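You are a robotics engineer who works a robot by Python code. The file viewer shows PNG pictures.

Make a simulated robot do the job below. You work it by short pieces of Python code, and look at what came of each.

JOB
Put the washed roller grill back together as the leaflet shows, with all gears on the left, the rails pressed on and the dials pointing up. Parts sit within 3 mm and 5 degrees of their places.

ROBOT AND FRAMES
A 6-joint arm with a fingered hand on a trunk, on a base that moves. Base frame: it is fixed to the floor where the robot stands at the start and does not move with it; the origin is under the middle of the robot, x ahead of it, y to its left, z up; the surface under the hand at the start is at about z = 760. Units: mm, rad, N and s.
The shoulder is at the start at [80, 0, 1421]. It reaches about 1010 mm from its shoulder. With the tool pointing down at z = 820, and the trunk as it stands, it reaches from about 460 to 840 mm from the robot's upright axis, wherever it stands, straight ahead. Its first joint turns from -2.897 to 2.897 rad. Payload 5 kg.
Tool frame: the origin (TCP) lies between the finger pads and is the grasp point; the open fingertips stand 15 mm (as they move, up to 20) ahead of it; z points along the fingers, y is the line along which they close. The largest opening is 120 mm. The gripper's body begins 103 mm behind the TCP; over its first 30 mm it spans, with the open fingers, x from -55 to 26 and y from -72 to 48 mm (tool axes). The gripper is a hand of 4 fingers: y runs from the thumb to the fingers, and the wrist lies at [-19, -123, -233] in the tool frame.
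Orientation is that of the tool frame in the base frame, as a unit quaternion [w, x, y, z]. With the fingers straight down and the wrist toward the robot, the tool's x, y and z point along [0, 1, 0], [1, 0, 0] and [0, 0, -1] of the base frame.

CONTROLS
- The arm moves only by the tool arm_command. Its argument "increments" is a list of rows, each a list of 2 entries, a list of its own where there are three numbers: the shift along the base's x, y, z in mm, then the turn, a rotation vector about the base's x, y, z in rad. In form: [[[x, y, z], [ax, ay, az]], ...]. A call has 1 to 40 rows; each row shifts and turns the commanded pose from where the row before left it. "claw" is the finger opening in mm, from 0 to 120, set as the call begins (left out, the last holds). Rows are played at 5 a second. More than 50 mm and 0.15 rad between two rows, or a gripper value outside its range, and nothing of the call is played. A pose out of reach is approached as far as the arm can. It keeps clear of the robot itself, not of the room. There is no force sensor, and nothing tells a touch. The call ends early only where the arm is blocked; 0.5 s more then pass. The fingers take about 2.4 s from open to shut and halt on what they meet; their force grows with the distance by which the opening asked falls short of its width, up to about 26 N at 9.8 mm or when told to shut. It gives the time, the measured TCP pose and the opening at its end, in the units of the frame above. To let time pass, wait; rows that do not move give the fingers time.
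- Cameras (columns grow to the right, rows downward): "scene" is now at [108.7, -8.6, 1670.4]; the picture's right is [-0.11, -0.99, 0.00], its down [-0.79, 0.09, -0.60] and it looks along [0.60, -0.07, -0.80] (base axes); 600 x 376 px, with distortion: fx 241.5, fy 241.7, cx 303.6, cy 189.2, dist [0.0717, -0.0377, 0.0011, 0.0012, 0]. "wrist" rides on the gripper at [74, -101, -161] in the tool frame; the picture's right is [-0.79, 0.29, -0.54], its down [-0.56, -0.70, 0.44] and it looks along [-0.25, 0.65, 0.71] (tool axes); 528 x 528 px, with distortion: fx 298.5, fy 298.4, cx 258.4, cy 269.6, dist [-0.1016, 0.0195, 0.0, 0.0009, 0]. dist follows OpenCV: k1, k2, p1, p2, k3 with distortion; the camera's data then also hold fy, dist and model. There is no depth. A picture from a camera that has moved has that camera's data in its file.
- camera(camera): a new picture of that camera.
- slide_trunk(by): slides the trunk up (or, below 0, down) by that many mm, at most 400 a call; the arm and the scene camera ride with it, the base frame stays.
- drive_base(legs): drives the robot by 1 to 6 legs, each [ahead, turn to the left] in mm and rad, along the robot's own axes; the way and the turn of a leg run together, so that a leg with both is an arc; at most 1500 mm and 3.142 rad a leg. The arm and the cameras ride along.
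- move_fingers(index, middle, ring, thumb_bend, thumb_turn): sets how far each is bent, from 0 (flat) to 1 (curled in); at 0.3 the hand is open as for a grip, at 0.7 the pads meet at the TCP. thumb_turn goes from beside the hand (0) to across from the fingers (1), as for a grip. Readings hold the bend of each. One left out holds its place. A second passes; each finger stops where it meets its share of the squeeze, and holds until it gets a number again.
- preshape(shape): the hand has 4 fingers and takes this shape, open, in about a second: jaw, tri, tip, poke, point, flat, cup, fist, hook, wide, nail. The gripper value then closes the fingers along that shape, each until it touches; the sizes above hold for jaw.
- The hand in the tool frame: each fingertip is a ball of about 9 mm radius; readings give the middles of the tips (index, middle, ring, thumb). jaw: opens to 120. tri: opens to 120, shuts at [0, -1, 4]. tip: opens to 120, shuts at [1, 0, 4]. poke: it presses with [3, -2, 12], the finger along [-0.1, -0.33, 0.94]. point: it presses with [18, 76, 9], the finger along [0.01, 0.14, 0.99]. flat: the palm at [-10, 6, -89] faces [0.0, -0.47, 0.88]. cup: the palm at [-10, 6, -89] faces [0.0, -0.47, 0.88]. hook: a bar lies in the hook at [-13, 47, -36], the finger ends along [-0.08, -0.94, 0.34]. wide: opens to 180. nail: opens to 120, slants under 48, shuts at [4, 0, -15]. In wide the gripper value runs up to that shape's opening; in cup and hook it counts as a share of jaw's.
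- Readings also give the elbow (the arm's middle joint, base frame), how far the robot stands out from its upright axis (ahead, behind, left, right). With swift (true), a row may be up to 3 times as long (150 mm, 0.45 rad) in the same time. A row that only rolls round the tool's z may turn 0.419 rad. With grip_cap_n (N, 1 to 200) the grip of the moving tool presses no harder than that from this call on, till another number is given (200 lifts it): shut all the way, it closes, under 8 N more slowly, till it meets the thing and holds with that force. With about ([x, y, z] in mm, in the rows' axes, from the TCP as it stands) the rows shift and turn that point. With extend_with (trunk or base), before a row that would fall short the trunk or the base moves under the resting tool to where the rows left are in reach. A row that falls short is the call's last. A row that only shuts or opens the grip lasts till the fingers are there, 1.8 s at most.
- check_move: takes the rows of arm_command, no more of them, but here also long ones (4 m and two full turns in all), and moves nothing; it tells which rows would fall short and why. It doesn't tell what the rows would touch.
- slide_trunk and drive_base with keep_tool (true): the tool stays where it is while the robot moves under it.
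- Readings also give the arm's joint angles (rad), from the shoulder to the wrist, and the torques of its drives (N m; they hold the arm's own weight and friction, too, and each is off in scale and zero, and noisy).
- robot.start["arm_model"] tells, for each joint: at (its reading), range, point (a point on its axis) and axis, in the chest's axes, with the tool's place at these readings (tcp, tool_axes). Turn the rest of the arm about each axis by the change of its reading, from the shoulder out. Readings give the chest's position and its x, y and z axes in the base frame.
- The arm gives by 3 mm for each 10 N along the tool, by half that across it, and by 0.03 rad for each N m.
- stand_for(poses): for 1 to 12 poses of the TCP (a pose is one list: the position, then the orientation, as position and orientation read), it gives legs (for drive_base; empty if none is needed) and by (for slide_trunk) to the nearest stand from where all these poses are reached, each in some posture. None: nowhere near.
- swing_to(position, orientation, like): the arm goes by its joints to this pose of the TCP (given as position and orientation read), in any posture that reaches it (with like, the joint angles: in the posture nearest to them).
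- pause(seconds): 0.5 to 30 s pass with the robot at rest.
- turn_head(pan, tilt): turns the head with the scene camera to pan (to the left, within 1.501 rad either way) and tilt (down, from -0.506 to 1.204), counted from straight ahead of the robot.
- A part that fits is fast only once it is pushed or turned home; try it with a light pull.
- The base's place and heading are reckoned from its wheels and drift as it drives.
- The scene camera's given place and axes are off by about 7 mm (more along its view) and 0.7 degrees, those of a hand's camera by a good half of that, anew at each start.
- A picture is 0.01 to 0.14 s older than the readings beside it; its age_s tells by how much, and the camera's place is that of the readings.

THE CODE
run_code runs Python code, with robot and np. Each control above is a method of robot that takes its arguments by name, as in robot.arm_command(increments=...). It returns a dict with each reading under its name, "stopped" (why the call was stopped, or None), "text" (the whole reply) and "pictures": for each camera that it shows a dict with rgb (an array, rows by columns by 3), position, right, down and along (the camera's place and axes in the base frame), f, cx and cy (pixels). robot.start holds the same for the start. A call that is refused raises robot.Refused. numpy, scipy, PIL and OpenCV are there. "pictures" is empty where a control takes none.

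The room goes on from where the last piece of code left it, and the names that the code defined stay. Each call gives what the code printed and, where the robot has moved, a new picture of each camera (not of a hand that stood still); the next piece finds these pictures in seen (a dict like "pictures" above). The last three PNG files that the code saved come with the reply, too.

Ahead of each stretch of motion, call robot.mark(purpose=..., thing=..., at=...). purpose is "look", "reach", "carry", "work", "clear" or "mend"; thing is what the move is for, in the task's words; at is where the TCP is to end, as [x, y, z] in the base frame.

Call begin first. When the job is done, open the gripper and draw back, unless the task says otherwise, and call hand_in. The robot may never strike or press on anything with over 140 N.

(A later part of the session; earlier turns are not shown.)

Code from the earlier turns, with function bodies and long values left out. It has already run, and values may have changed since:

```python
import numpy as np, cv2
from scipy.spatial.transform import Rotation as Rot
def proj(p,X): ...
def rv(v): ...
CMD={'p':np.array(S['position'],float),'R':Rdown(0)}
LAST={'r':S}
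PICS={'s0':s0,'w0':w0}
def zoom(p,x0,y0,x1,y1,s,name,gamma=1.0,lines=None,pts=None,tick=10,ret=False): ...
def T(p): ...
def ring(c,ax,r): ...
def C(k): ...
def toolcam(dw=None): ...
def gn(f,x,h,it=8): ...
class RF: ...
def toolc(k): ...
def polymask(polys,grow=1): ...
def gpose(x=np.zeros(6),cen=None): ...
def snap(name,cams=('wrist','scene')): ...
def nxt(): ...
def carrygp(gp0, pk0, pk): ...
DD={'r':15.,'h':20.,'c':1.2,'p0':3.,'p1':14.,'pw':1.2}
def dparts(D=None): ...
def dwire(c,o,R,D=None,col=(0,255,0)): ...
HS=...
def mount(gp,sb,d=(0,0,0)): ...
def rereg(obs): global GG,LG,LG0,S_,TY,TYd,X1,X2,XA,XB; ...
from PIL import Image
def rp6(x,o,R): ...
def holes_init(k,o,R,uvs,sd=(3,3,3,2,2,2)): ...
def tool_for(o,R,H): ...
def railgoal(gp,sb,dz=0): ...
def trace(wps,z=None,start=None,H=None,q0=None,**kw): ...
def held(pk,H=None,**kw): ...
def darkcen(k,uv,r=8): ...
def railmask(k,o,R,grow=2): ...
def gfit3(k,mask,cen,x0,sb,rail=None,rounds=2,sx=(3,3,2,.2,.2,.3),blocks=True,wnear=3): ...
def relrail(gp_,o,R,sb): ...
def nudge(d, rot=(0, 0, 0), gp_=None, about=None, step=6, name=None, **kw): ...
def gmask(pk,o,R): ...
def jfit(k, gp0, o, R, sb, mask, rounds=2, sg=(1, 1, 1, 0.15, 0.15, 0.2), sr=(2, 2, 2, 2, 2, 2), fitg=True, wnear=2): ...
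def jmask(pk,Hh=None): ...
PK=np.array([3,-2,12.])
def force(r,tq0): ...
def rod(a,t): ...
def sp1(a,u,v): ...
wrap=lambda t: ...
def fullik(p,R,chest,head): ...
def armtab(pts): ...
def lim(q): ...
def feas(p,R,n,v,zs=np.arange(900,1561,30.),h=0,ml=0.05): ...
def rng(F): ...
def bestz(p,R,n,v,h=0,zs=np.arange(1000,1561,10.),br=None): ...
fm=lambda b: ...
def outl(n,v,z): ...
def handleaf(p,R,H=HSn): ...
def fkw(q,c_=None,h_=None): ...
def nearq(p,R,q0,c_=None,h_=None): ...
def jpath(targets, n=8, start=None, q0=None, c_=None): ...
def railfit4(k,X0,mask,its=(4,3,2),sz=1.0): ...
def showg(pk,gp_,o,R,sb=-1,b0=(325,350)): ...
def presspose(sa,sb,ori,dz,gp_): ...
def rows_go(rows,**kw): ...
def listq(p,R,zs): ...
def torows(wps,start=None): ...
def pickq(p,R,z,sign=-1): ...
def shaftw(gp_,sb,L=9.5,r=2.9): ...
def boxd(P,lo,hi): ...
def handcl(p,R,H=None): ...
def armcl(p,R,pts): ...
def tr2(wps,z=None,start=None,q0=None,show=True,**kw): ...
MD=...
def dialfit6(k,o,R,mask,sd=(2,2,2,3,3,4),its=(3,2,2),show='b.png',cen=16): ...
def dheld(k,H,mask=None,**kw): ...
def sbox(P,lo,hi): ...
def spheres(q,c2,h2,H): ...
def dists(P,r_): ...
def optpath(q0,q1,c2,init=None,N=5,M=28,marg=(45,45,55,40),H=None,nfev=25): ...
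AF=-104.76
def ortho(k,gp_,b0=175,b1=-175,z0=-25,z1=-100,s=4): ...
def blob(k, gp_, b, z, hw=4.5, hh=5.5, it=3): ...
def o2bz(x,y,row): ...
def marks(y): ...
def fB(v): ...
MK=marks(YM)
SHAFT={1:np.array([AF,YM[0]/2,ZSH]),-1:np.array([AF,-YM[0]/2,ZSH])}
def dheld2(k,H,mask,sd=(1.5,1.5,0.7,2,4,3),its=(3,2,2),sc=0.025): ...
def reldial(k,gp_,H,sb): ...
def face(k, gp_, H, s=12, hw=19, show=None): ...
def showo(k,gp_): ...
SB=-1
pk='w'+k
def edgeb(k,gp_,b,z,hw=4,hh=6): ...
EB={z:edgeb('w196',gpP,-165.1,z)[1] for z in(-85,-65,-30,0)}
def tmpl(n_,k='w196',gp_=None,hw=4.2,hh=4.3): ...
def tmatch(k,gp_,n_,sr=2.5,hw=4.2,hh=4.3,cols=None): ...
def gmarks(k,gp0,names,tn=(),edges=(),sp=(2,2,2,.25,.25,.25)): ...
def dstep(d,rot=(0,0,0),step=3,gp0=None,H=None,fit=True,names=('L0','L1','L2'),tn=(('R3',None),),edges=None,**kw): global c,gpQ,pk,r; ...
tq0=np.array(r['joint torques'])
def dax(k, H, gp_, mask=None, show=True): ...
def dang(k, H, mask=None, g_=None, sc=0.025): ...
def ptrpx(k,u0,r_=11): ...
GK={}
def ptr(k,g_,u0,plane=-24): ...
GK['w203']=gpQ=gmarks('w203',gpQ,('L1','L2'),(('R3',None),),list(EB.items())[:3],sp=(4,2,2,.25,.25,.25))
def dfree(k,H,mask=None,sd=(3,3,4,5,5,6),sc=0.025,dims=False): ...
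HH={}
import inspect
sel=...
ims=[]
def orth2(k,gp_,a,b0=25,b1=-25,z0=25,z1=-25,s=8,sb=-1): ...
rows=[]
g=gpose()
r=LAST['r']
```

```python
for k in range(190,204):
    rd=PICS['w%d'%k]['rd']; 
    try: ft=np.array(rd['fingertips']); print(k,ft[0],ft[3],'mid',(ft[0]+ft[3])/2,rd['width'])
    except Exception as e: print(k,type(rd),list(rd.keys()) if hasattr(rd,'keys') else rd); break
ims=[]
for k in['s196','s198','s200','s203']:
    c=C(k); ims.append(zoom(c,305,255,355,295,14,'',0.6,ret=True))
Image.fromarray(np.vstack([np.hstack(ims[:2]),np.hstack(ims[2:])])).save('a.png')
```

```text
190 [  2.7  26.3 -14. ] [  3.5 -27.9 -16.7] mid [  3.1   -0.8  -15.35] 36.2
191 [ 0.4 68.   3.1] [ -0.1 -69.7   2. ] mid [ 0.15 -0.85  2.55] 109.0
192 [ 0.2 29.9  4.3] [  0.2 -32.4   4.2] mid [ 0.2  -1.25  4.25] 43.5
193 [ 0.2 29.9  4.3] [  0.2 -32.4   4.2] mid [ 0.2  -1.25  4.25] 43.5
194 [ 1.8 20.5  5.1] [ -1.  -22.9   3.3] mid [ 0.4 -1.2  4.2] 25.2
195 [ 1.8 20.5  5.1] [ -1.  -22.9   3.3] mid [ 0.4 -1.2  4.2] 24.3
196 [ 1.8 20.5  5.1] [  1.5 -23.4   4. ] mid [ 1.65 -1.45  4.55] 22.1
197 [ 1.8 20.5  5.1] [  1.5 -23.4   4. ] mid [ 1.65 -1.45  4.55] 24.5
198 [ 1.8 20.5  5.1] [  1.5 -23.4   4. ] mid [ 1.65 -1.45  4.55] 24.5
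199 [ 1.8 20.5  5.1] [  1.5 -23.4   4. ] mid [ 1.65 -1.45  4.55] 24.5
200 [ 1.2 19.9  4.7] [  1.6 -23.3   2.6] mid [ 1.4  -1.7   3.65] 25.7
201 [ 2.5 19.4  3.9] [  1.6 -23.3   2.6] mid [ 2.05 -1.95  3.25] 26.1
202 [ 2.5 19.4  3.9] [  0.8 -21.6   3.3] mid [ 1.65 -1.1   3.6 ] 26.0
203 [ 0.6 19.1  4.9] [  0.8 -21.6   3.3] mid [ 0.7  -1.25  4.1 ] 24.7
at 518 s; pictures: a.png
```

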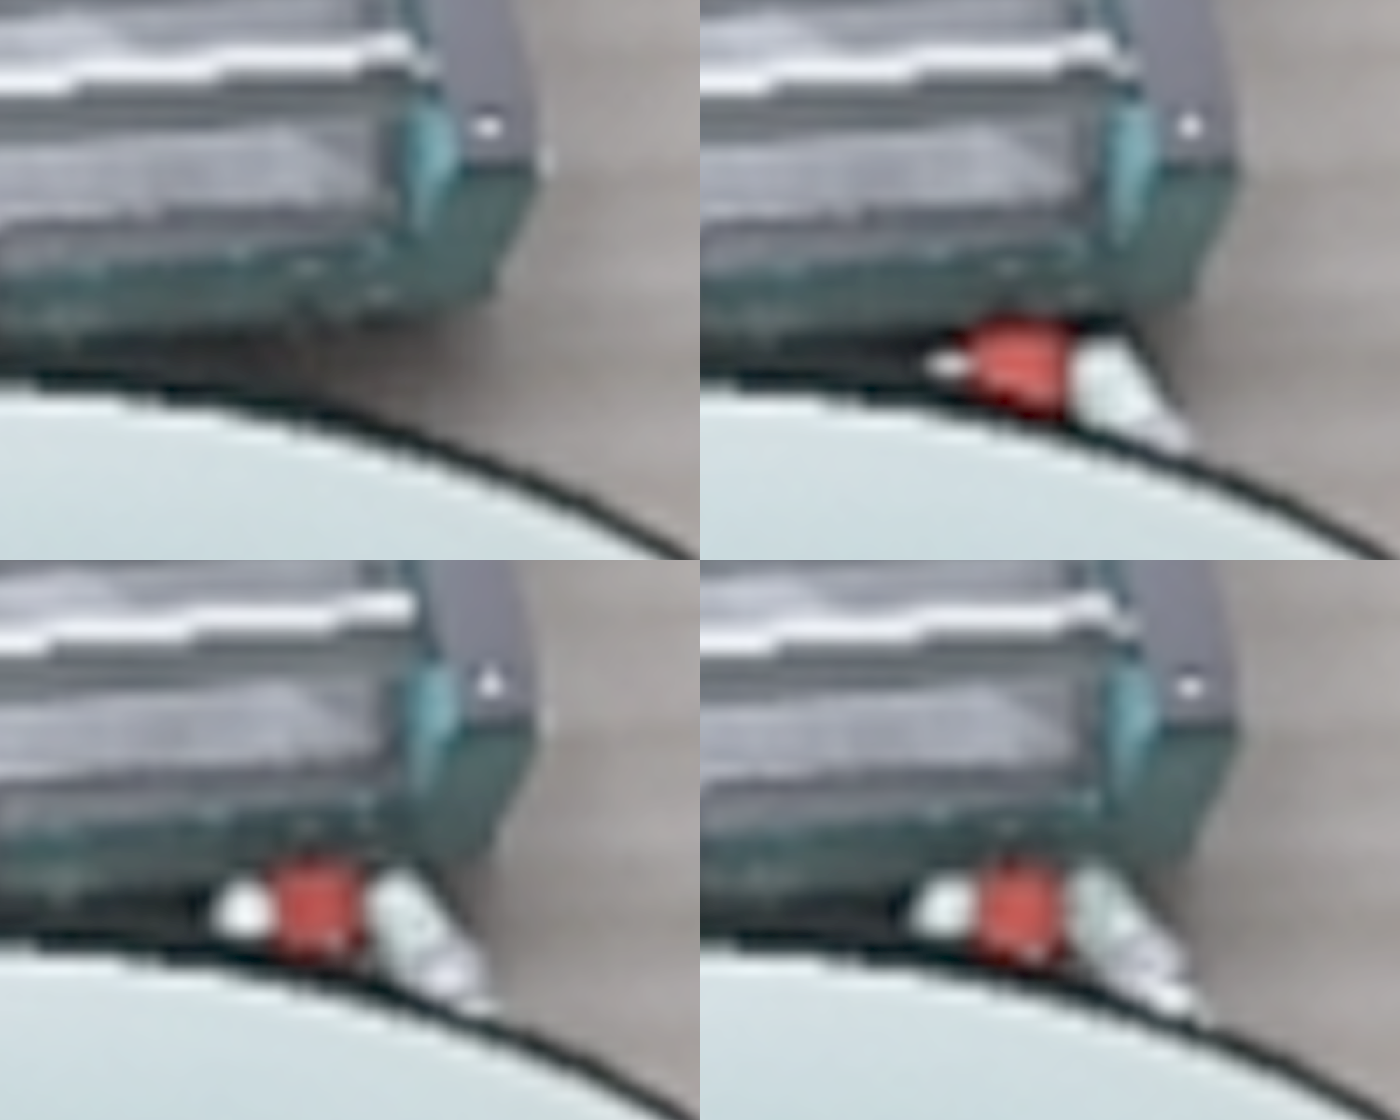

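```python
print(MK); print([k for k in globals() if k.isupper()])
g=gpose()
def gw(P,gg=None): gg=gg or g; return gg[0]+np.array(P,float)@gg[1].T
for k in['s196','s198','s199','s200','s201','s202','s203']: print(k,C(k)['position'].round(1),proj(C(k),gw([SHAFT[-1]]))[0].round(2))
```

```text
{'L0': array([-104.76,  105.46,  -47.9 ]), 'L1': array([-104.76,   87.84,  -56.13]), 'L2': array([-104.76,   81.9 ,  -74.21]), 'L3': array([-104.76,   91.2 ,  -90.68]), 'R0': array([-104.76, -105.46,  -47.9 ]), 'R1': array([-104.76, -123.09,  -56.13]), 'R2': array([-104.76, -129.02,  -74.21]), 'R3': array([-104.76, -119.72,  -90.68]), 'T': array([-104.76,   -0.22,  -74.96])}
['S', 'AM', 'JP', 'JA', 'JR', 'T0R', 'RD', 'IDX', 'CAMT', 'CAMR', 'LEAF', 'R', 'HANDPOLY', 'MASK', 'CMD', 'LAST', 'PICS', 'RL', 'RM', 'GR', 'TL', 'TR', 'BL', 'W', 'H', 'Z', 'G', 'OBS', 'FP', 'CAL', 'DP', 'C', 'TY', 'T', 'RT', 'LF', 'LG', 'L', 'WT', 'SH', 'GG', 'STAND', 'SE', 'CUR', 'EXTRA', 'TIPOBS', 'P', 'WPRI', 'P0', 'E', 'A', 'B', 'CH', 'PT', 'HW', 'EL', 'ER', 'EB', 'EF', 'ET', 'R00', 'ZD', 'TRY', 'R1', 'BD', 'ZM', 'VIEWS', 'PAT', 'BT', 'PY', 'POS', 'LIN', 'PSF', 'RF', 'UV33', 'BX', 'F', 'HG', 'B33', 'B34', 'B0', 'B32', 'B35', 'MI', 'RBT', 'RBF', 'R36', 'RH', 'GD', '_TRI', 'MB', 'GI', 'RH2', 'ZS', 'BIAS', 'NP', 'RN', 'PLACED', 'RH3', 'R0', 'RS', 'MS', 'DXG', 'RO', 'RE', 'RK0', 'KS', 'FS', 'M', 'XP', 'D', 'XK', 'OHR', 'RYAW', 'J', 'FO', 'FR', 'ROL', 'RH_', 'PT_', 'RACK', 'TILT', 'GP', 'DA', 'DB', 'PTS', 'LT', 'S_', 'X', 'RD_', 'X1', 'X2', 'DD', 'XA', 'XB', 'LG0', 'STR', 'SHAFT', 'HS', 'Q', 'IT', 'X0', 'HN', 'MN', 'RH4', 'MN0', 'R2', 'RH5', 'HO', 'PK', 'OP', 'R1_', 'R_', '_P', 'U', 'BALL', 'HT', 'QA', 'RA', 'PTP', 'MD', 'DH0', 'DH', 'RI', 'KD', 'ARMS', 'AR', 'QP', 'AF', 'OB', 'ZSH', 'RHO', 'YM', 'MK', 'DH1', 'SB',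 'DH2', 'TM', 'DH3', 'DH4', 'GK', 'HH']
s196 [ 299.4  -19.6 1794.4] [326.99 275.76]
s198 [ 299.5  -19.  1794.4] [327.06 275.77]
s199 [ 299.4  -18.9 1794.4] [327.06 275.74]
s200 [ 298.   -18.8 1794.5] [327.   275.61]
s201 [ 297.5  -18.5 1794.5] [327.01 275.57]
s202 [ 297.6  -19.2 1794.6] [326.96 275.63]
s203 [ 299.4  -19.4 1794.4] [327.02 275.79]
at 518 s; pictures: none, as the robot has not moved
```

```python
print(HS, PK if np.size(PK)<30 else '', EB)
ims=[]
for k in['s196','s199','s201','s203']:
    c=C(k); L_=[(gw([[AF,-165.14,0],[AF,-165.14,-94.04],[AF,0,-94.04]]),(255,255,0)),(gw([[AF,-137.08,0],[AF,-137.08,-42.2],[AF,0,-42.2]]),(255,255,0))]+shaftw(g,-1)
    o,Rm=mount(g,-1,(-5,0,0))
    ims.append(zoom(c,310,255,350,290,17,'',0.6,ret=True,lines=L_+(dwire(c,o,Rm)[:2] if k!='s196' else []),pts=gw([MK[n] for n in('R0','R1','R2','R3')])))
Image.fromarray(np.vstack([np.hstack(ims[:2]),np.hstack(ims[2:])])).save('a.png')
```

```text
[[   1.    24.     5.     9.5]
 [   8.    25.    19.     1. ]
 [  -6.    25.    19.     1. ]
 [   3.    32.   -12.    10. ]
 [   6.    48.   -34.    11. ]
 [  10.    45.   -82.    14. ]
 [ -11.    -5.   -56.    10. ]
 [ -12.    15.   -45.    11. ]
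 [ -33.    -8.   -64.    10. ]
 [ -33.    12.   -52.    11. ]
 [ -40.    40.   -88.    16. ]
 [   0.   -25.     4.    10. ]
 [   7.   -26.    18.     1. ]
 [  -7.   -26.    18.     1. ]
 [   0.   -36.   -19.    11. ]
 [   0.   -42.   -52.    15. ]
 [   3.   -35.   -88.    25. ]
 [ -42.   -55.  -118.    18. ]
 [ -42.    30.  -118.    18. ]
 [  10.    30.  -118.    18. ]
 [  10.   -55.  -118.    18. ]
 [  74.  -101.  -161.    22. ]
 [  40.   -90.  -175.    12. ]
 [ -19.  -100.  -195.    38. ]] [ 3. -2. 12.] {-85: np.float64(-165.67656972054363), -65: np.float64(-165.61853012481174), -30: np.float64(-165.53839704779818), 0: np.float64(-165.71560190088712)}
at 518 s; pictures: a.png
```

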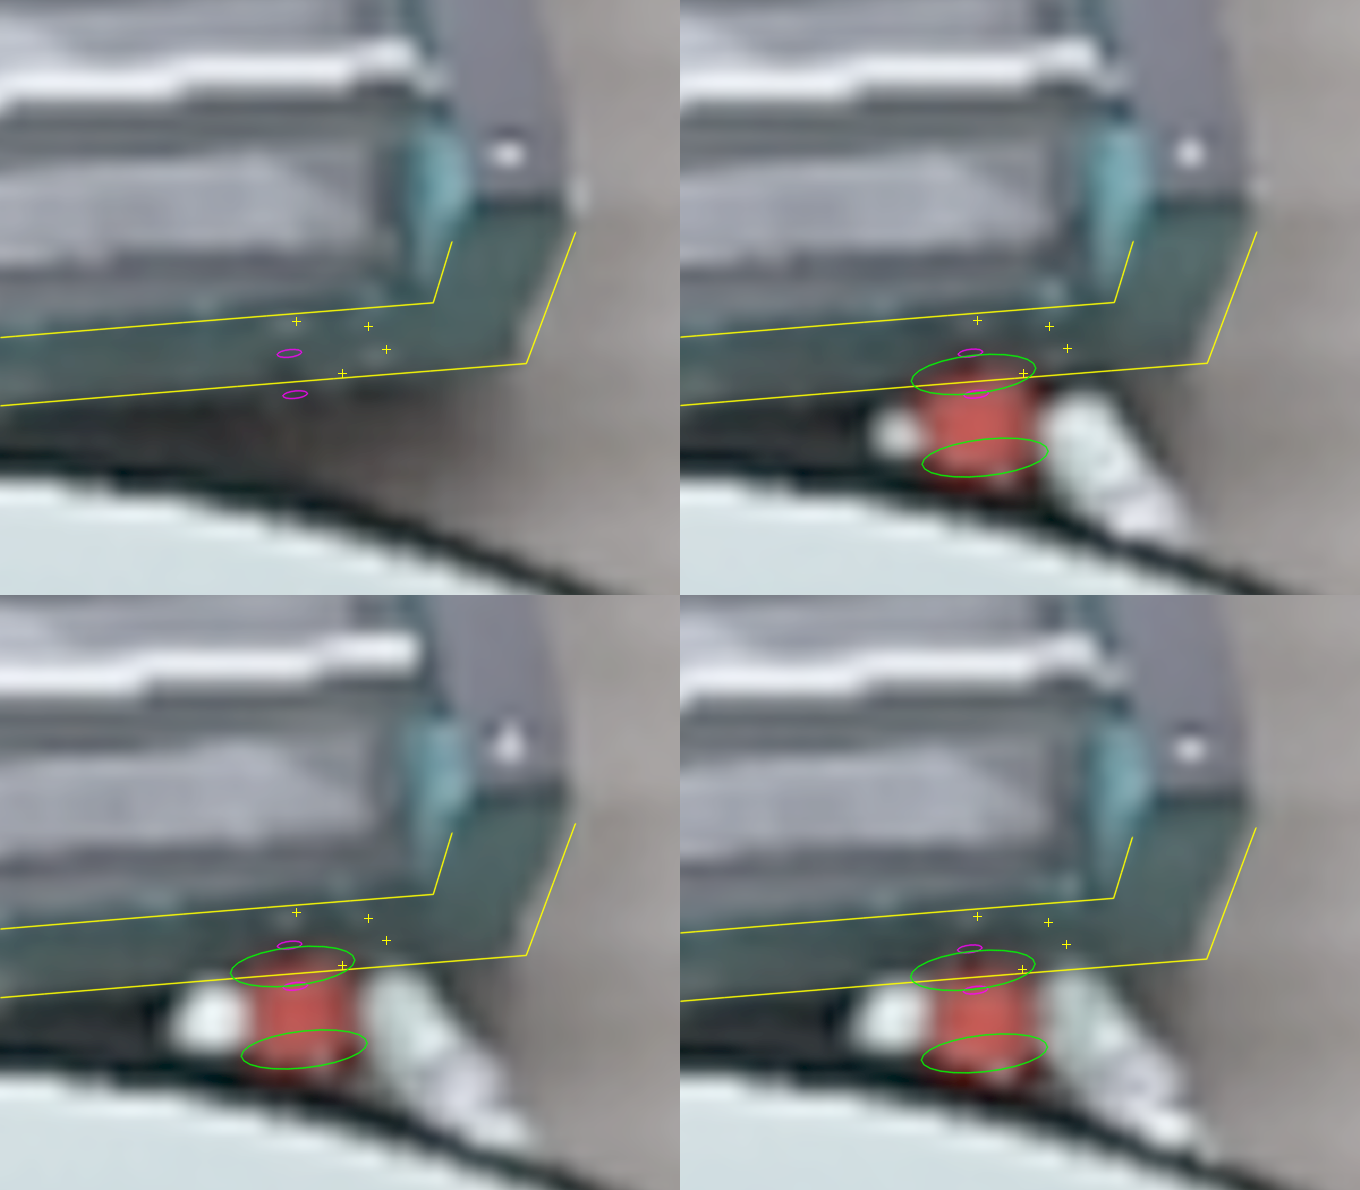

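```python
from scipy.ndimage import map_coordinates, gaussian_filter
def sedge(k,P,dirn,ch,hw=2.5):
    # signed shift (px, along image dirn) of the strongest edge near the projected points
    c=C(k); I=c['rgb'].astype(float)@np.array(ch); u=proj(c,P); s=np.arange(-hw,hw+.01,.1); d=np.array(dirn,float)
    pr=np.mean([map_coordinates(I,[p[1]+s*d[1],p[0]+s*d[0]],order=3) for p in u],0); gr=np.gradient(pr); gr=gr*np.sign(gr[np.argmax(abs(gr))]); w=np.clip(gr-0.35*gr.max(),0,None); return (w*s).sum()/w.sum()
for k in['s196','s198','s199','s200','s201','s202','s203']:
    zs=np.linspace(-5,-60,10); e=[]
    for b in(-165.14,165.14): e.append(sedge(k,gw([[AF,b,z] for z in zs]),(1,0),(1,0,0)))
    # rail front ends (rail top grey to teal) 
    c=C(k); I=c['rgb'].astype(float); red=np.clip(I[...,0]-0.5*(I[...,1]+I[...,2])-12,0,None)[270:290,318:338]; yy,xx=np.mgrid[270:290,318:338]; cen=np.array([(red*xx).sum(),(red*yy).sum()])/max(red.sum(),1)
    wk='w'+k[1:]; out=''
    if wk in HH:
        pt,Rt=toolc(wk); H=HH[wk]; o=pt+Rt@(H[0]+H[1][:,2]*10.4); rel=GK[wk][1].T@(o-GK[wk][0]); out=(cen-proj(c,gw([rel]))[0]).round(2)
        ft=np.array(PICS[wk]['rd']['fingertips'])[[0,3]]; relf=(pt+ft@Rt.T-GK[wk][0])@GK[wk][1]; out=(out,proj(c,gw(relf)).round(1).tolist())
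    print(k,'edges R,L',np.round(e,2),'dial',cen.round(2),'minus wrist estimate',out)
c=C('s203'); print(proj(c,gw([SHAFT[-1]+d for d in np.array([[0,0,0],[1,0,0],[0,1,0],[0,0,1]])]))-proj(c,gw([SHAFT[-1]])))
```

```text
s196 edges R,L [-0.66 -0.48] dial [0. 0.] minus wrist estimate 
s198 edges R,L [-0.67 -0.54] dial [327.92 281.02] minus wrist estimate (array([-0.32, -0.56]), [[323.8, 283.0], [334.8, 282.2]])
s199 edges R,L [-0.62 -0.53] dial [327.51 280.04] minus wrist estimate (array([-0.32, -0.13]), [[323.4, 281.6], [334.3, 280.8]])
s200 edges R,L [-0.64 -0.48] dial [327.55 279.84] minus wrist estimate (array([-0.17,  0.3 ]), [[323.5, 280.7], [334.3, 280.3]])
s201 edges R,L [-0.62 -0.52] dial [327.66 279.77] minus wrist estimate (array([-0.21,  0.15]), [[323.7, 280.7], [334.3, 280.0]])
s202 edges R,L [-0.61 -0.51] dial [327.7  280.03] minus wrist estimate (array([-0.35,  0.03]), [[323.5, 279.8], [333.7, 279.0]])
s203 edges R,L [-0.64 -0.48] dial [327.82 280.21] minus wrist estimate (array([-0.22, -0.19]), [[323.8, 280.0], [333.9, 279.6]])
[[ 0.    0.  ]
 [-0.04 -0.25]
 [-0.24  0.02]
 [ 0.02 -0.08]]
at 518 s; pictures: none, as the robot has not moved
```

```python
def shiftH(H,d):
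    cp=toolcam()['position']; o=H[0]+H[1][:,2]*10; v=(cp-o)/np.linalg.norm(cp-o); return (H[0]+d*v,H[1])
DH5=shiftH(HH['w203'],3.4); d,w=reldial('w203',gpQ,DH5,SB); print(DH5[0])
mv=np.array([-1.5,-d[1],-d[2]]); print(mv)
robot.mark(purpose='mend',thing='dial 1',at=(CMD['p']+gpQ[1]@mv).round(1).tolist())
dstep(mv,rot=(0,1.0,0.5),step=4,H=DH5,names=('L1','L2'))
GK[pk]=gpQ
Image.fromarray(np.hstack([orth2(k,GK[k],a,s=7) for k in['w203',pk] for a in(-10,-30)])).save('a.png')
```

```text
dial back rel. shaft foot (a,b,z) [-9.56 -3.93 -3.77] rot about a,b,z [ 2.43 -2.26 -1.46]
[ 4.65 -0.39 12.14]
[-1.5   3.93  3.77]
t 519.2 pos [ 542.3 -196.4  800.2] err [-0.78 -0.76  2.03] aerr deg [ 0.16 -0.35  0.02] w 25.6 stop None
  q [1.276, 0.024, 0.0, 0.77, 1.204, -1.669, 2.471] tq [1.01, 7.59, -0.5, 4.09, 1.42, -1.57, 0.18] chest [196.2, 14.3, 1546.3] elbow [278.4, -48.4, 1143.0]
[[1.8, 19.5, 4.3], [-11.3, -3.4, -67.1], [-33.0, -5.5, -76.0], [0.8, -21.6, 3.3]] 25.6 force (a,b,z) [ 0.   0.2 -0.2]
R3 [ 0.5  -0.5   0.96] grill dx [-0.93  0.05 -0.55 -0.01  0.1  -0.03] res [ 0.4 -0.3 -0.2  0.4 -0.2  0.1  0.6 -0.2 -0.7] sd [0.66 0.26 0.1 ]
dial back rel. shaft foot (a,b,z) [-10.13  -0.05   0.52] rot about a,b,z [ 2.44 -1.35 -0.95]
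at 519 s; pictures: scene, wrist, a.png
```

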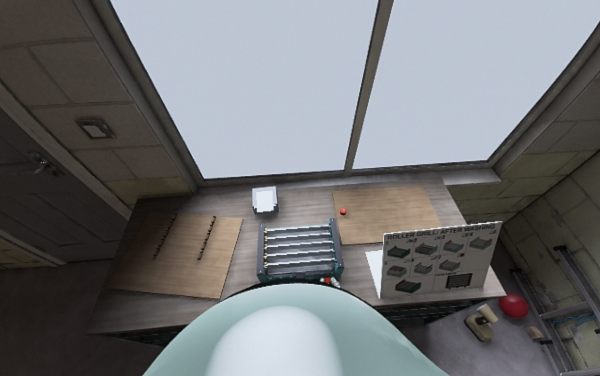

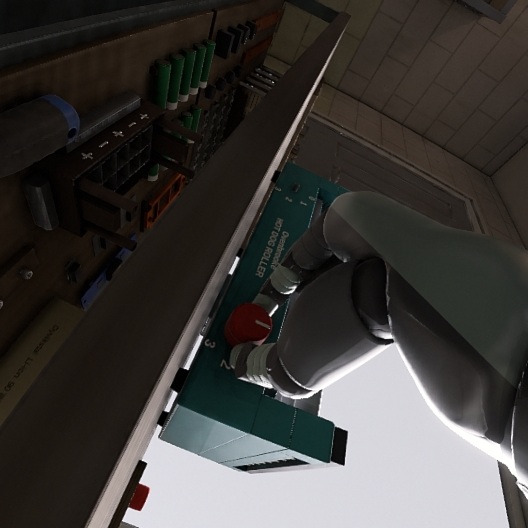

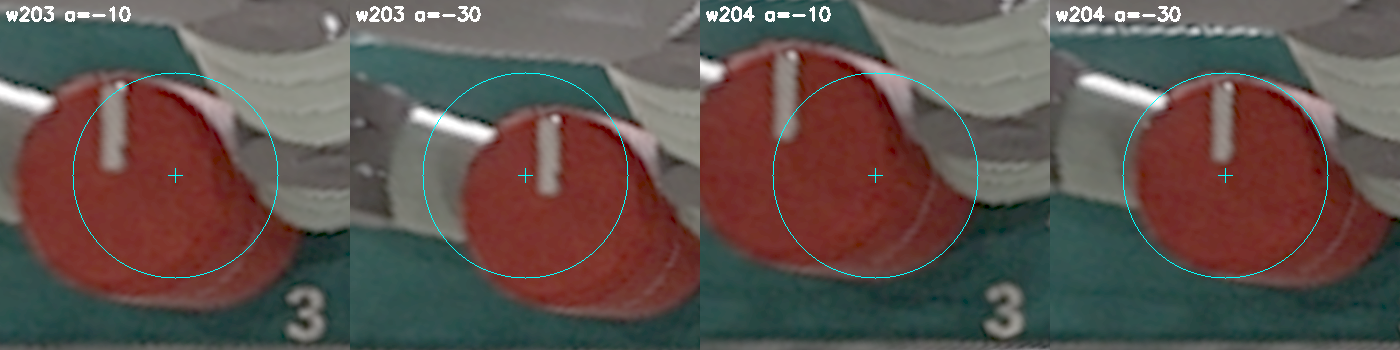

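```python
robot.mark(purpose='carry',thing='dial 1',at=(CMD['p']+gpQ[1]@[9,0,-0.4]).round(1).tolist())
dstep((4.5,0,-0.4),step=2.5,H=DH5,names=('L1','L2'))
GK[pk]=gpQ
Image.fromarray(np.hstack([orth2(k,GK[k],a,s=7) for k,a in[('w201',-10),('w201',-30),(pk,-6),(pk,-26)]])).save('a.png')
for k in('w203','w204',pk): print(k,dfree(k,DH5)[1].round(2))
```

```text
t 520.1 pos [ 546.7 -197.8  798.6] err [-0.74 -1.06  0.81] aerr deg [ 0.15 -0.44  0.03] w 25.6 stop None
  q [1.262, 0.03, 0.0, 0.761, 1.215, -1.658, 2.471] tq [1.27, 7.26, -0.31, 4.94, 1.26, -1.71, 0.21] chest [196.2, 13.9, 1546.3] elbow [279.1, -53.9, 1140.2]
[[1.8, 19.5, 4.3], [-11.3, -3.4, -67.1], [-33.0, -5.5, -76.0], [0.8, -21.6, 3.3]] 25.6 force (a,b,z) [ 2.2  0.7 -0.9]
R3 [0.6  0.   0.97] grill dx [-0.24  0.48 -0.03 -0.02  0.06 -0.02] res [ 0.3  0.  -0.2  0.1 -0.1  0.   0.6 -0.1 -0.6] sd [0.65 0.26 0.1 ]
dial back rel. shaft foot (a,b,z) [-5.38 -0.53  0.14] rot about a,b,z [ 2.46 -1.41 -0.92]
w203 [-0.03  0.07  2.67  0.4  -0.36  0.2 ]
w204 [-0.04  0.22  3.36  0.19  0.46  0.33]
w205 [-0.03  0.24  3.87  0.36  0.27  0.58]
at 520 s; pictures: scene, wrist, a.png
```

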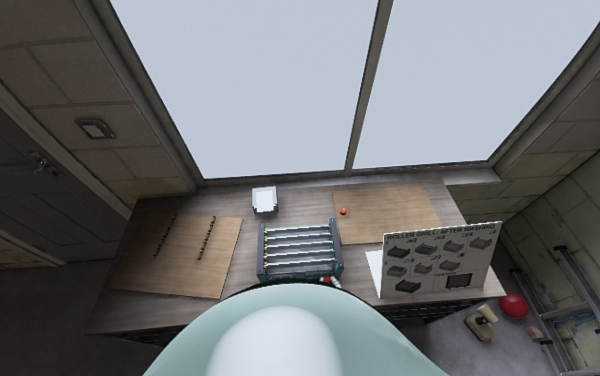

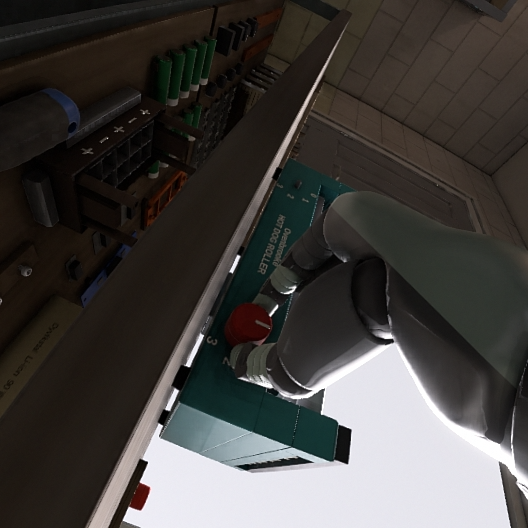

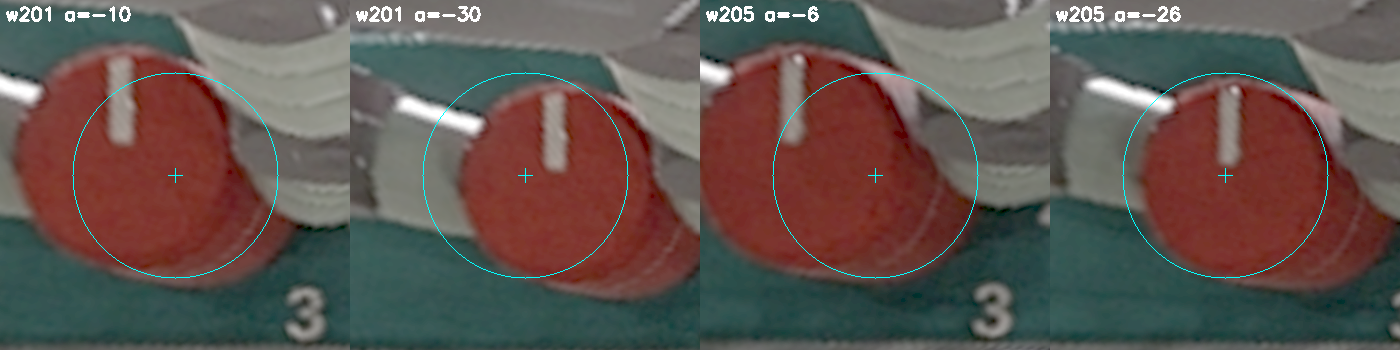

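```python
dstep((4,0.4,0),step=2,H=DH5,names=('L1','L2'))
GK[pk]=gpQ
Image.fromarray(np.hstack([orth2(k,GK[k],a,s=7) for k,a in[('w205',-22),('w201',-22),(pk,-2),(pk,-22)]])).save('a.png')
for k in(pk,): print(k,dfree(k,DH5)[1].round(2))
```

```text
t 521.1 pos [ 548.2 -196.2  799.5] err [-3.22  1.15  1.68] aerr deg [ 0.21 -0.36 -0.23] w 24.4 stop None
  q [1.257, 0.028, 0.0, 0.761, 1.222, -1.651, 2.475] tq [-0.29, 7.84, -0.36, 4.88, 1.95, -1.63, 0.08] chest [196.0, 13.7, 1546.2] elbow [278.3, -51.1, 1139.2]
[[0.9, 19.8, 5.4], [-10.9, -3.3, -67.9], [-32.6, -5.6, -76.4], [0.8, -21.6, 3.3]] 24.4 force (a,b,z) [-5.6 -1.3 -0.3]
R3 [-1.2  -0.1   0.96] grill dx [ 2.46  0.02 -0.01 -0.06 -0.06  0.11] res [-0.1 -0.1 -0.   0.1  0.2 -0.4  0.3 -0.1  0.5] sd [0.64 0.26 0.1 ]
dial back rel. shaft foot (a,b,z) [-3.84 -0.17  0.17] rot about a,b,z [ 2.52 -1.36 -1.03]
w206 [-0.17  0.2   4.08 -0.76  0.82  0.63]
at 521 s; pictures: scene, wrist, a.png
```

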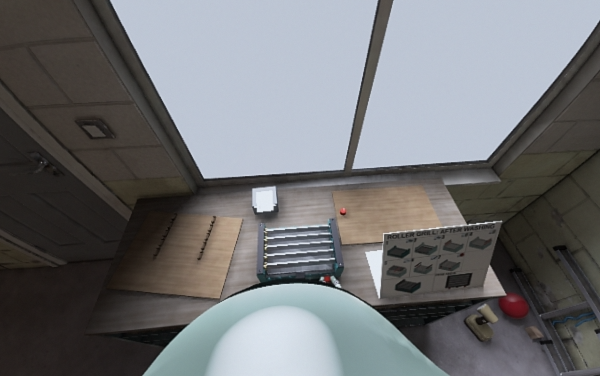

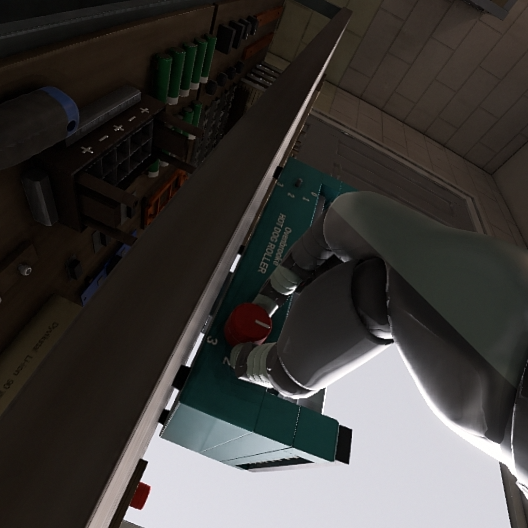

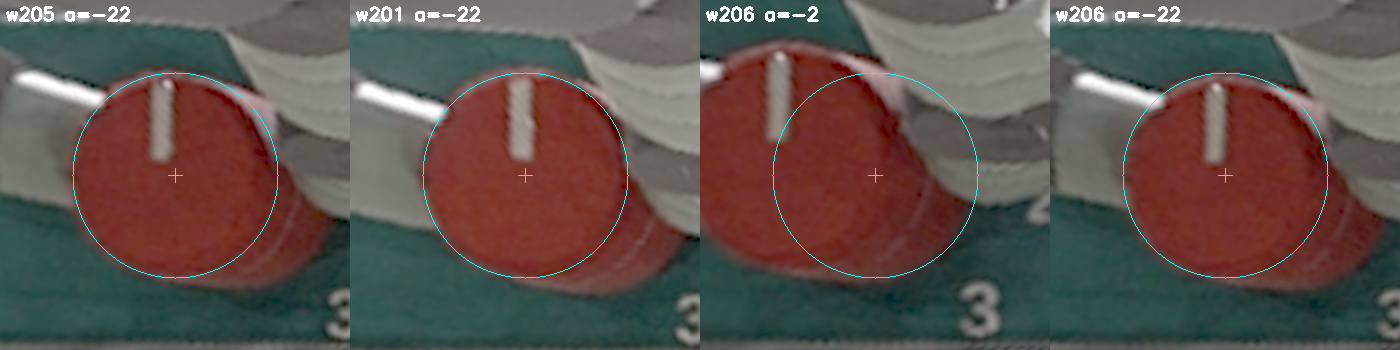

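```python
ims=[]
for k in('w203','w204','w205','w206'):
    H=dfree(k,DH5)[0]; HH[k]=H; ims.append(face(k,GK[k],H)); 
    pt,Rt=toolc(k); u0=proj(C(k),(pt+Rt@(H[0]+H[1]@[7.2,0,21.1]))[None])[0]; ptr(k,GK[k],u0,plane=-25); reldial(k,GK[k],H,SB)
Image.fromarray(np.hstack(ims[1:])).save('a.png')
```

```text
pointer: slope 1.7 deg, centroid 2.3 deg, line at centre 0.08 mm
w203 px [255.42 320.21] cam [-201.5 -108.   -32.2] inner end b,z [-0.09 -1.55] cw 1.3
dial back rel. shaft foot (a,b,z) [-7.25 -2.52 -3.33] rot about a,b,z [ 2.22 -2.63 -1.07]
pointer: slope 1.1 deg, centroid 2.6 deg, line at centre 0.19 mm
w204 px [255.44 320.89] cam [-201.5 -106.   -24.9] inner end b,z [3.5  3.25] cw -0.4
dial back rel. shaft foot (a,b,z) [-7.16  1.55  0.78] rot about a,b,z [ 2.11 -0.9  -0.75]
pointer: slope 1.2 deg, centroid 2.4 deg, line at centre 0.15 mm
w205 px [255.42 320.86] cam [-196.7 -106.5  -25.6] inner end b,z [0.09 2.07] cw -0.2
dial back rel. shaft foot (a,b,z) [-1.96  1.36  0.53] rot about a,b,z [ 1.88 -1.15 -0.57]
pointer: slope 1.8 deg, centroid 2.7 deg, line at centre 0.11 mm
w206 px [255.1  320.57] cam [-195.4 -105.7  -25.4] inner end b,z [-0.37  1.6 ] cw 0.5
dial back rel. shaft foot (a,b,z) [-0.24  1.56  0.28] rot about a,b,z [ 1.91 -0.52 -1.78]
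at 521 s; pictures: a.png
```

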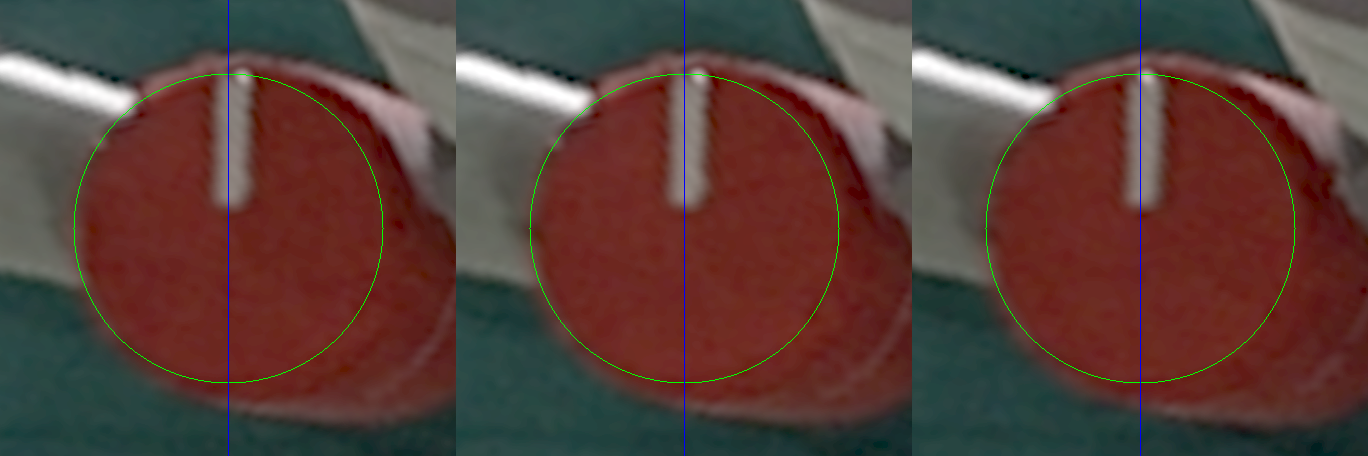

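```python
for k in('w199','w200','w201','w202','w203','w205','w206'):
    pt,Rt=toolc(k); gg=GK[k]; ft=np.array(PICS[k]['rd']['fingertips'])[[0,3]]
    P=np.vstack([ft,HS[[1,2,12,13],:3]]); rel=(pt+P@Rt.T-gg[0])@gg[1]-SHAFT[-1]; print(k,'tips a',rel[:2,0].round(1),'nails a',rel[2:,0].round(1),'tips b,z',rel[:2,1:].round(1).tolist())
ims=[]
for k in('w199','w203','w205','w206'):
    c=C(k); pt,Rt=toolc(k); ims.append(zoom(c,215,340,265,390,12,'',0.45,ret=True,pts=pt+HS[[12,13],:3]@Rt.T))
Image.fromarray(np.vstack([np.hstack(ims[:2]),np.hstack(ims[2:])])).save('a.png')
```

```text
w199 tips a [-21.5 -22.5] nails a [ -9.5  -6.2 -10.1  -6.9] tips b,z [[18.0, 0.7], [-25.9, 2.3]]
w200 tips a [-18.7 -20.8] nails a [-6.4 -3.2 -7.1 -3.8] tips b,z [[16.9, 1.3], [-26.3, 2.3]]
w201 tips a [-19. -20.] nails a [-5.7 -2.4 -6.3 -3.1] tips b,z [[16.3, 1.6], [-26.4, 1.9]]
w202 tips a [-15.7 -15.7] nails a [-2.3  1.  -2.8  0.4] tips b,z [[16.4, 1.9], [-24.6, 2.4]]
w203 tips a [-15.6 -17.3] nails a [-3.6 -0.4 -4.4 -1.2] tips b,z [[15.5, 2.0], [-25.2, 1.8]]
w205 tips a [-12.4 -12.8] nails a [ 0.2  3.7 -0.1  3.4] tips b,z [[19.3, 5.0], [-21.9, 5.8]]
w206 tips a [ -9.6 -11.3] nails a [1.8 5.3 1.4 4.9] tips b,z [[19.9, 5.7], [-21.5, 5.8]]
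at 521 s; pictures: a.png
```

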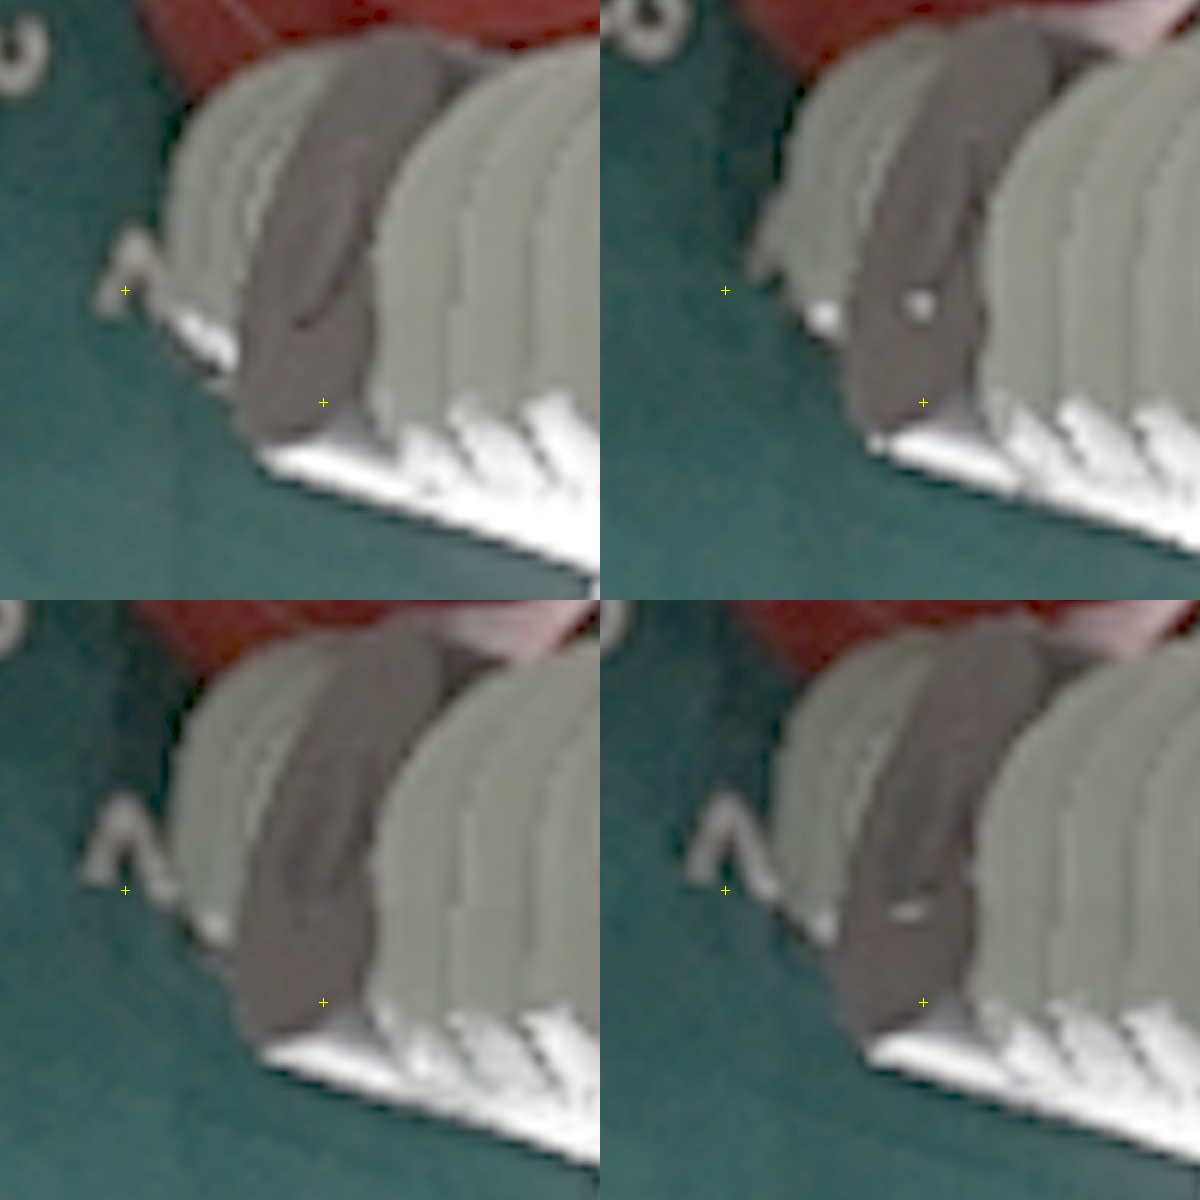

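```python
for k in range(175,191):
    rd=PICS['w%d'%k]['rd']; print(k,np.round(rd['fingertips'],0).tolist(),rd['width'])
pt,Rt=toolc('w206'); print((gpQ[1].T@Rt).round(3)); print(T(pt),T(CMD['p']), CMD['p'], pt)
```

```text
175 [[3.0, 27.0, -15.0], [-11.0, -4.0, -55.0], [-33.0, -8.0, -66.0], [2.0, -28.0, -17.0]] 35.4
176 [[5.0, 17.0, -16.0], [-11.0, -4.0, -58.0], [-33.0, -8.0, -68.0], [3.0, -21.0, -18.0]] 19.7
177 [[4.0, 17.0, -14.0], [-10.0, -4.0, -69.0], [-33.0, -6.0, -76.0], [3.0, -21.0, -18.0]] 18.2
178 [[4.0, 17.0, -14.0], [-11.0, -3.0, -70.0], [-34.0, -5.0, -78.0], [2.0, -21.0, -17.0]] 18.1
179 [[4.0, 17.0, -14.0], [-11.0, -3.0, -70.0], [-34.0, -5.0, -78.0], [2.0, -21.0, -17.0]] 18.1
180 [[4.0, 17.0, -14.0], [-11.0, -3.0, -70.0], [-34.0, -5.0, -78.0], [2.0, -21.0, -17.0]] 18.1
181 [[3.0, 25.0, -15.0], [-11.0, -4.0, -57.0], [-33.0, -8.0, -66.0], [3.0, -26.0, -17.0]] 32.2
182 [[3.0, 7.0, 6.0], [-12.0, -3.0, -51.0], [-32.0, -9.0, -59.0], [14.0, 0.0, -47.0]] 0.0
183 [[4.0, -0.0, 4.0], [-12.0, -4.0, -55.0], [-32.0, -8.0, -65.0], [8.0, -3.0, -50.0]] 0.0
184 [[4.0, 1.0, 4.0], [-12.0, -4.0, -55.0], [-32.0, -8.0, -65.0], [8.0, -4.0, -48.0]] 0.0
185 [[4.0, 1.0, 4.0], [-12.0, -4.0, -55.0], [-32.0, -8.0, -65.0], [8.0, -4.0, -48.0]] 0.0
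186 [[3.0, 25.0, -15.0], [-12.0, -4.0, -56.0], [-33.0, -8.0, -66.0], [3.0, -27.0, -17.0]] 34.5
187 [[5.0, 16.0, -15.0], [-11.0, -4.0, -64.0], [-33.0, -8.0, -73.0], [3.0, -21.0, -16.0]] 18.7
188 [[5.0, 17.0, -14.0], [-11.0, -3.0, -69.0], [-33.0, -5.0, -76.0], [3.0, -21.0, -16.0]] 17.6
189 [[3.0, 26.0, -14.0], [-11.0, -4.0, -57.0], [-34.0, -8.0, -66.0], [3.0, -29.0, -16.0]] 36.2
190 [[3.0, 26.0, -14.0], [-10.0, -4.0, -56.0], [-34.0, -8.0, -66.0], [4.0, -28.0, -17.0]] 36.2
[[-0.25 -0.01  0.97]
 [ 0.01  1.    0.01]
 [-0.97  0.01 -0.25]]
[580.3  -60.57 799.43] [582.8  -57.91 797.82] [ 551.42 -197.35  797.82] [ 548.35 -199.33  799.43]
at 521 s; pictures: none, as the robot has not moved
```

```python
robot.mark(purpose='clear',thing='dial 1',at=(CMD['p']+gpQ[1]@[-32,0,-2]).round(1).tolist())
d=gpQ[1]@np.array([-2.0,0,0])
r=rows_go([d*0.5,d*0.5,d*0],claw=44); k=nxt(); snap(k); pk0=pk; pk='w'+k
print(r['fingertips'],'force',(gpQ[1].T@force(r,tq0)).round(1))
gpQ=gmarks(pk,carrygp(gpQ,pk0,pk),('L1','L2'),(('R3',None),),list(EB.items())[:3],sp=(2.5,2,2,.25,.25,.25)); GK[pk]=gpQ
Image.fromarray(np.hstack([orth2(k,GK[k],a,s=7) for k,a in[('w206',-2),('w206',-22),(pk,-2),(pk,-22)]])).save('a.png')
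zoom(C(pk),190,270,320,400,7,'b.png',0.45)
```

```text
t 522.2 pos [ 547.9 -196.8  799.3] err [-1.58  0.05  1.5 ] aerr deg [ 0.16 -0.35  0.02] w 41.1 stop None
  q [1.257, 0.03, 0.0, 0.759, 1.218, -1.655, 2.473] tq [1.09, 8.85, -0.74, 5.31, 1.91, -1.42, 0.13] chest [195.6, 15.4, 1546.4] elbow [280.1, -51.1, 1142.2]
[[0.3, 30.1, 4.9], [-11.2, -3.5, -64.0], [-33.3, -8.2, -72.3], [1.3, -31.1, 3.2]] force [-1.5  1.4 -0.9]
R3 [0.   0.2  0.94] grill dx [-1.11 -0.56  0.15  0.03  0.05 -0.03] res [ 0.1  0.2  0.  -0.1 -0.2  0.1  0.6 -0.4 -0.6] sd [0.64 0.26 0.1 ]
at 522 s; pictures: scene, wrist, a.png, b.png
```

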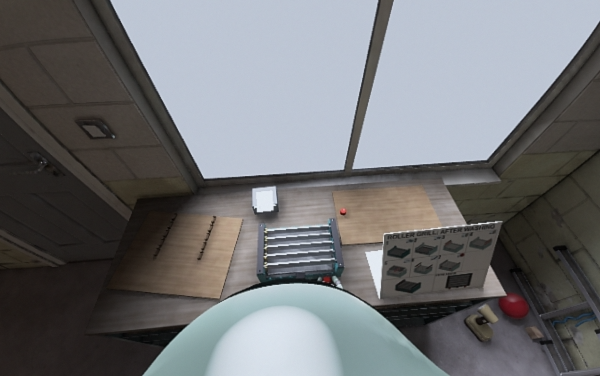

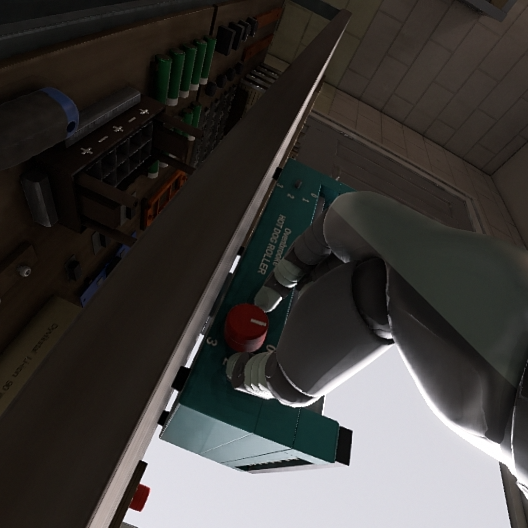

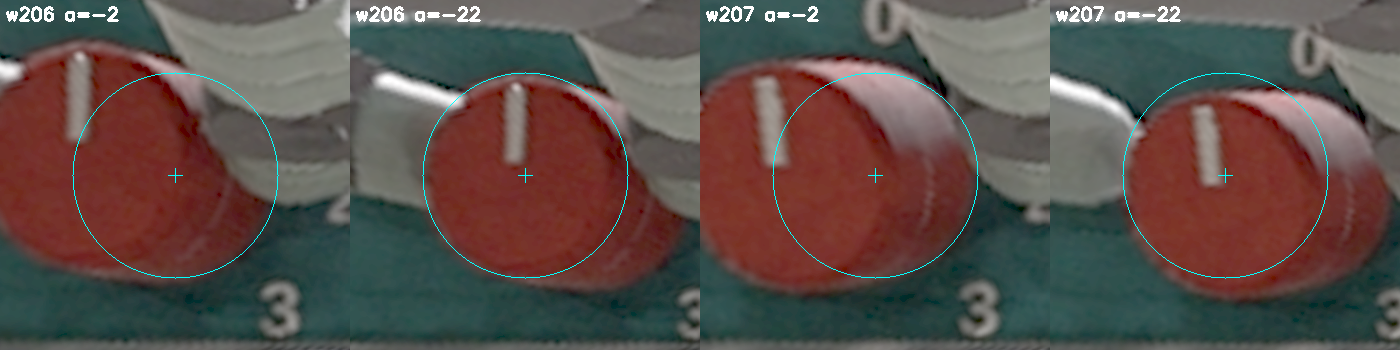

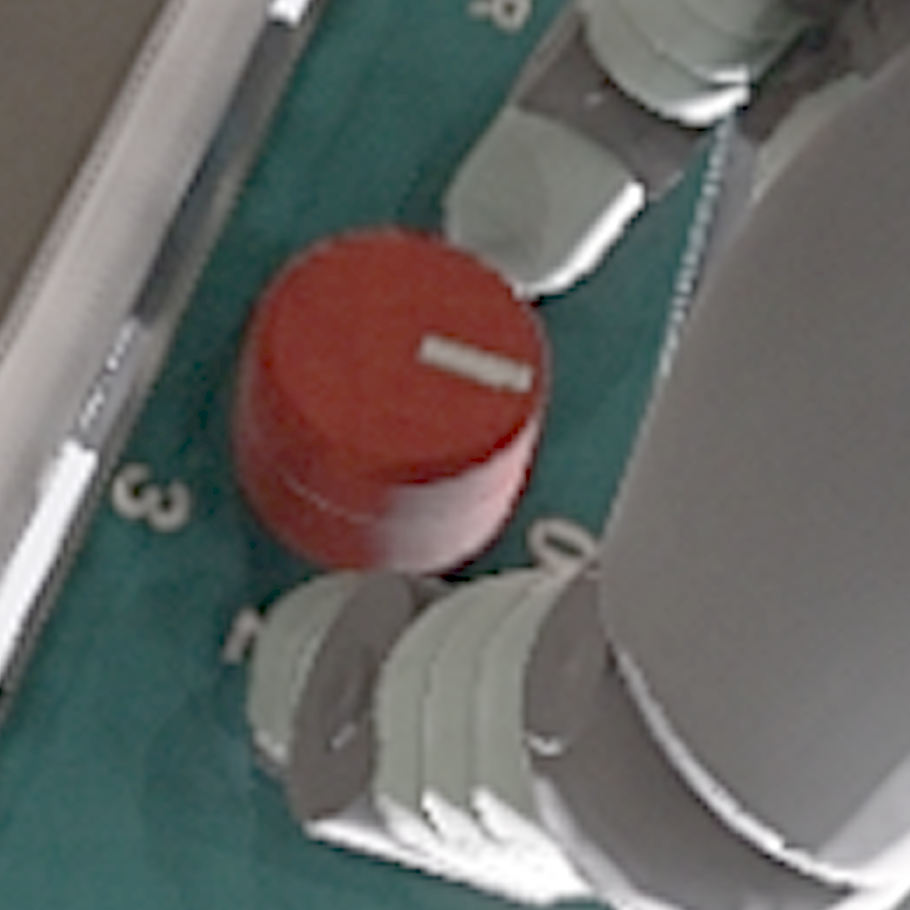

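```python
def onshaft(k,gp_,sb,x0,mask,sd=(4,2,2,8,8,8),sc=0.025,show='b.png',its=(4,3,2,2)):
    # pose of a dial on its shaft: x = back centre (a,b,z) and turn about a,b,z (deg)
    c=C(k); om,Rm=mount(gp_,sb); ps=lambda x:(om+gp_[1]@x[:3],rv(gp_[1]@np.radians(x[3:]))@Rm); x0=np.array(x0,float); o,R=ps(x0)
    u=proj(c,np.vstack([ring(o,R[:,2],15),ring(o+R[:,2]*21,R[:,2],15)])); F=RF(c,[*(u.min(0)-7),*(u.max(0)+8)],mask,ss=5,sig=2)
    g_=lambda x:[(*ps(x),dparts(),0)]; sd=np.array(sd,float); h=np.array([.4,.25,.25,1.5,1,1]); x=x0.copy(); f=lambda x:np.r_[F.res(g_(x),sc=sc)*0.3,(x-x0)/sd]
    for r_ in its: F.band(g_(x),r=r_); x,cs=gn(f,x,h,4)
    o,R=ps(x); print(k,'back',x[:3].round(2),'rot',x[3:].round(1),'face',(gp_[1].T@(o+R[:,2]*20.8-om)).round(2),'cost',round(cs/F.sel.sum(),3))
    if show: 
        m=u.mean(0); Image.fromarray(np.hstack([zoom(c,m[0]-35,m[1]-35,m[0]+35,m[1]+35,9,'',0.45,lines=dwire(c,o,R),ret=True),zoom(c,m[0]-35,m[1]-35,m[0]+35,m[1]+35,9,'',0.45,ret=True)])).save(show)
    return x,(o,R)
print(MD.shape,MD.dtype,MD.mean(),MD[325,240],MD[370,250])
```

```text
(528, 528) bool 0.9135136880165289 True False
at 522 s; pictures: none, as the robot has not moved
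```

```python
z7=lambda P:[(190+x/7,270+y/7) for x,y in P]
M7=polymask([z7([(440,215),(520,100),(600,0),(910,0),(910,300),(640,230),(560,300),(520,300),(490,262),(445,242)]),z7([(240,700),(280,600),(350,570),(470,577),(525,560),(525,515),(600,510),(650,350),(910,350),(910,910),(300,910)]),z7([(105,455),(195,455),(195,540),(105,540)]),z7([(220,600),(270,600),(270,670),(220,670)])])
for x0 in([-3,0,0,0,-8,0],[-6,-1.5,0,0,-8,0],[-1,1,0,0,-8,0]):
    x,(o,R)=onshaft('w207',gpQ,SB,x0,M7,sd=(8,4,3,8,8,8))
pt,Rt=toolc('w207'); H7=(Rt.T@(o-pt),Rt.T@R); Image.fromarray(face('w207',gpQ,H7)).save('a.png')
```

```text
w207 back [0.94 2.26 1.25] rot [ -1.1 -11.3  -1.8] face [-19.44   2.85  -2.84] cost 0.115
w207 back [-5.35 -0.28 -0.07] rot [-13.4  -8.6   4.9] face [-25.84  -2.39  -2.96] cost 0.184
w207 back [0.44 1.96 1.19] rot [ -0.8 -11.4  -1.8] face [-19.93   2.6   -2.94] cost 0.114
pointer: slope 1.1 deg, centroid -0.7 deg, line at centre -0.22 mm
at 522 s; pictures: b.png, a.png
```

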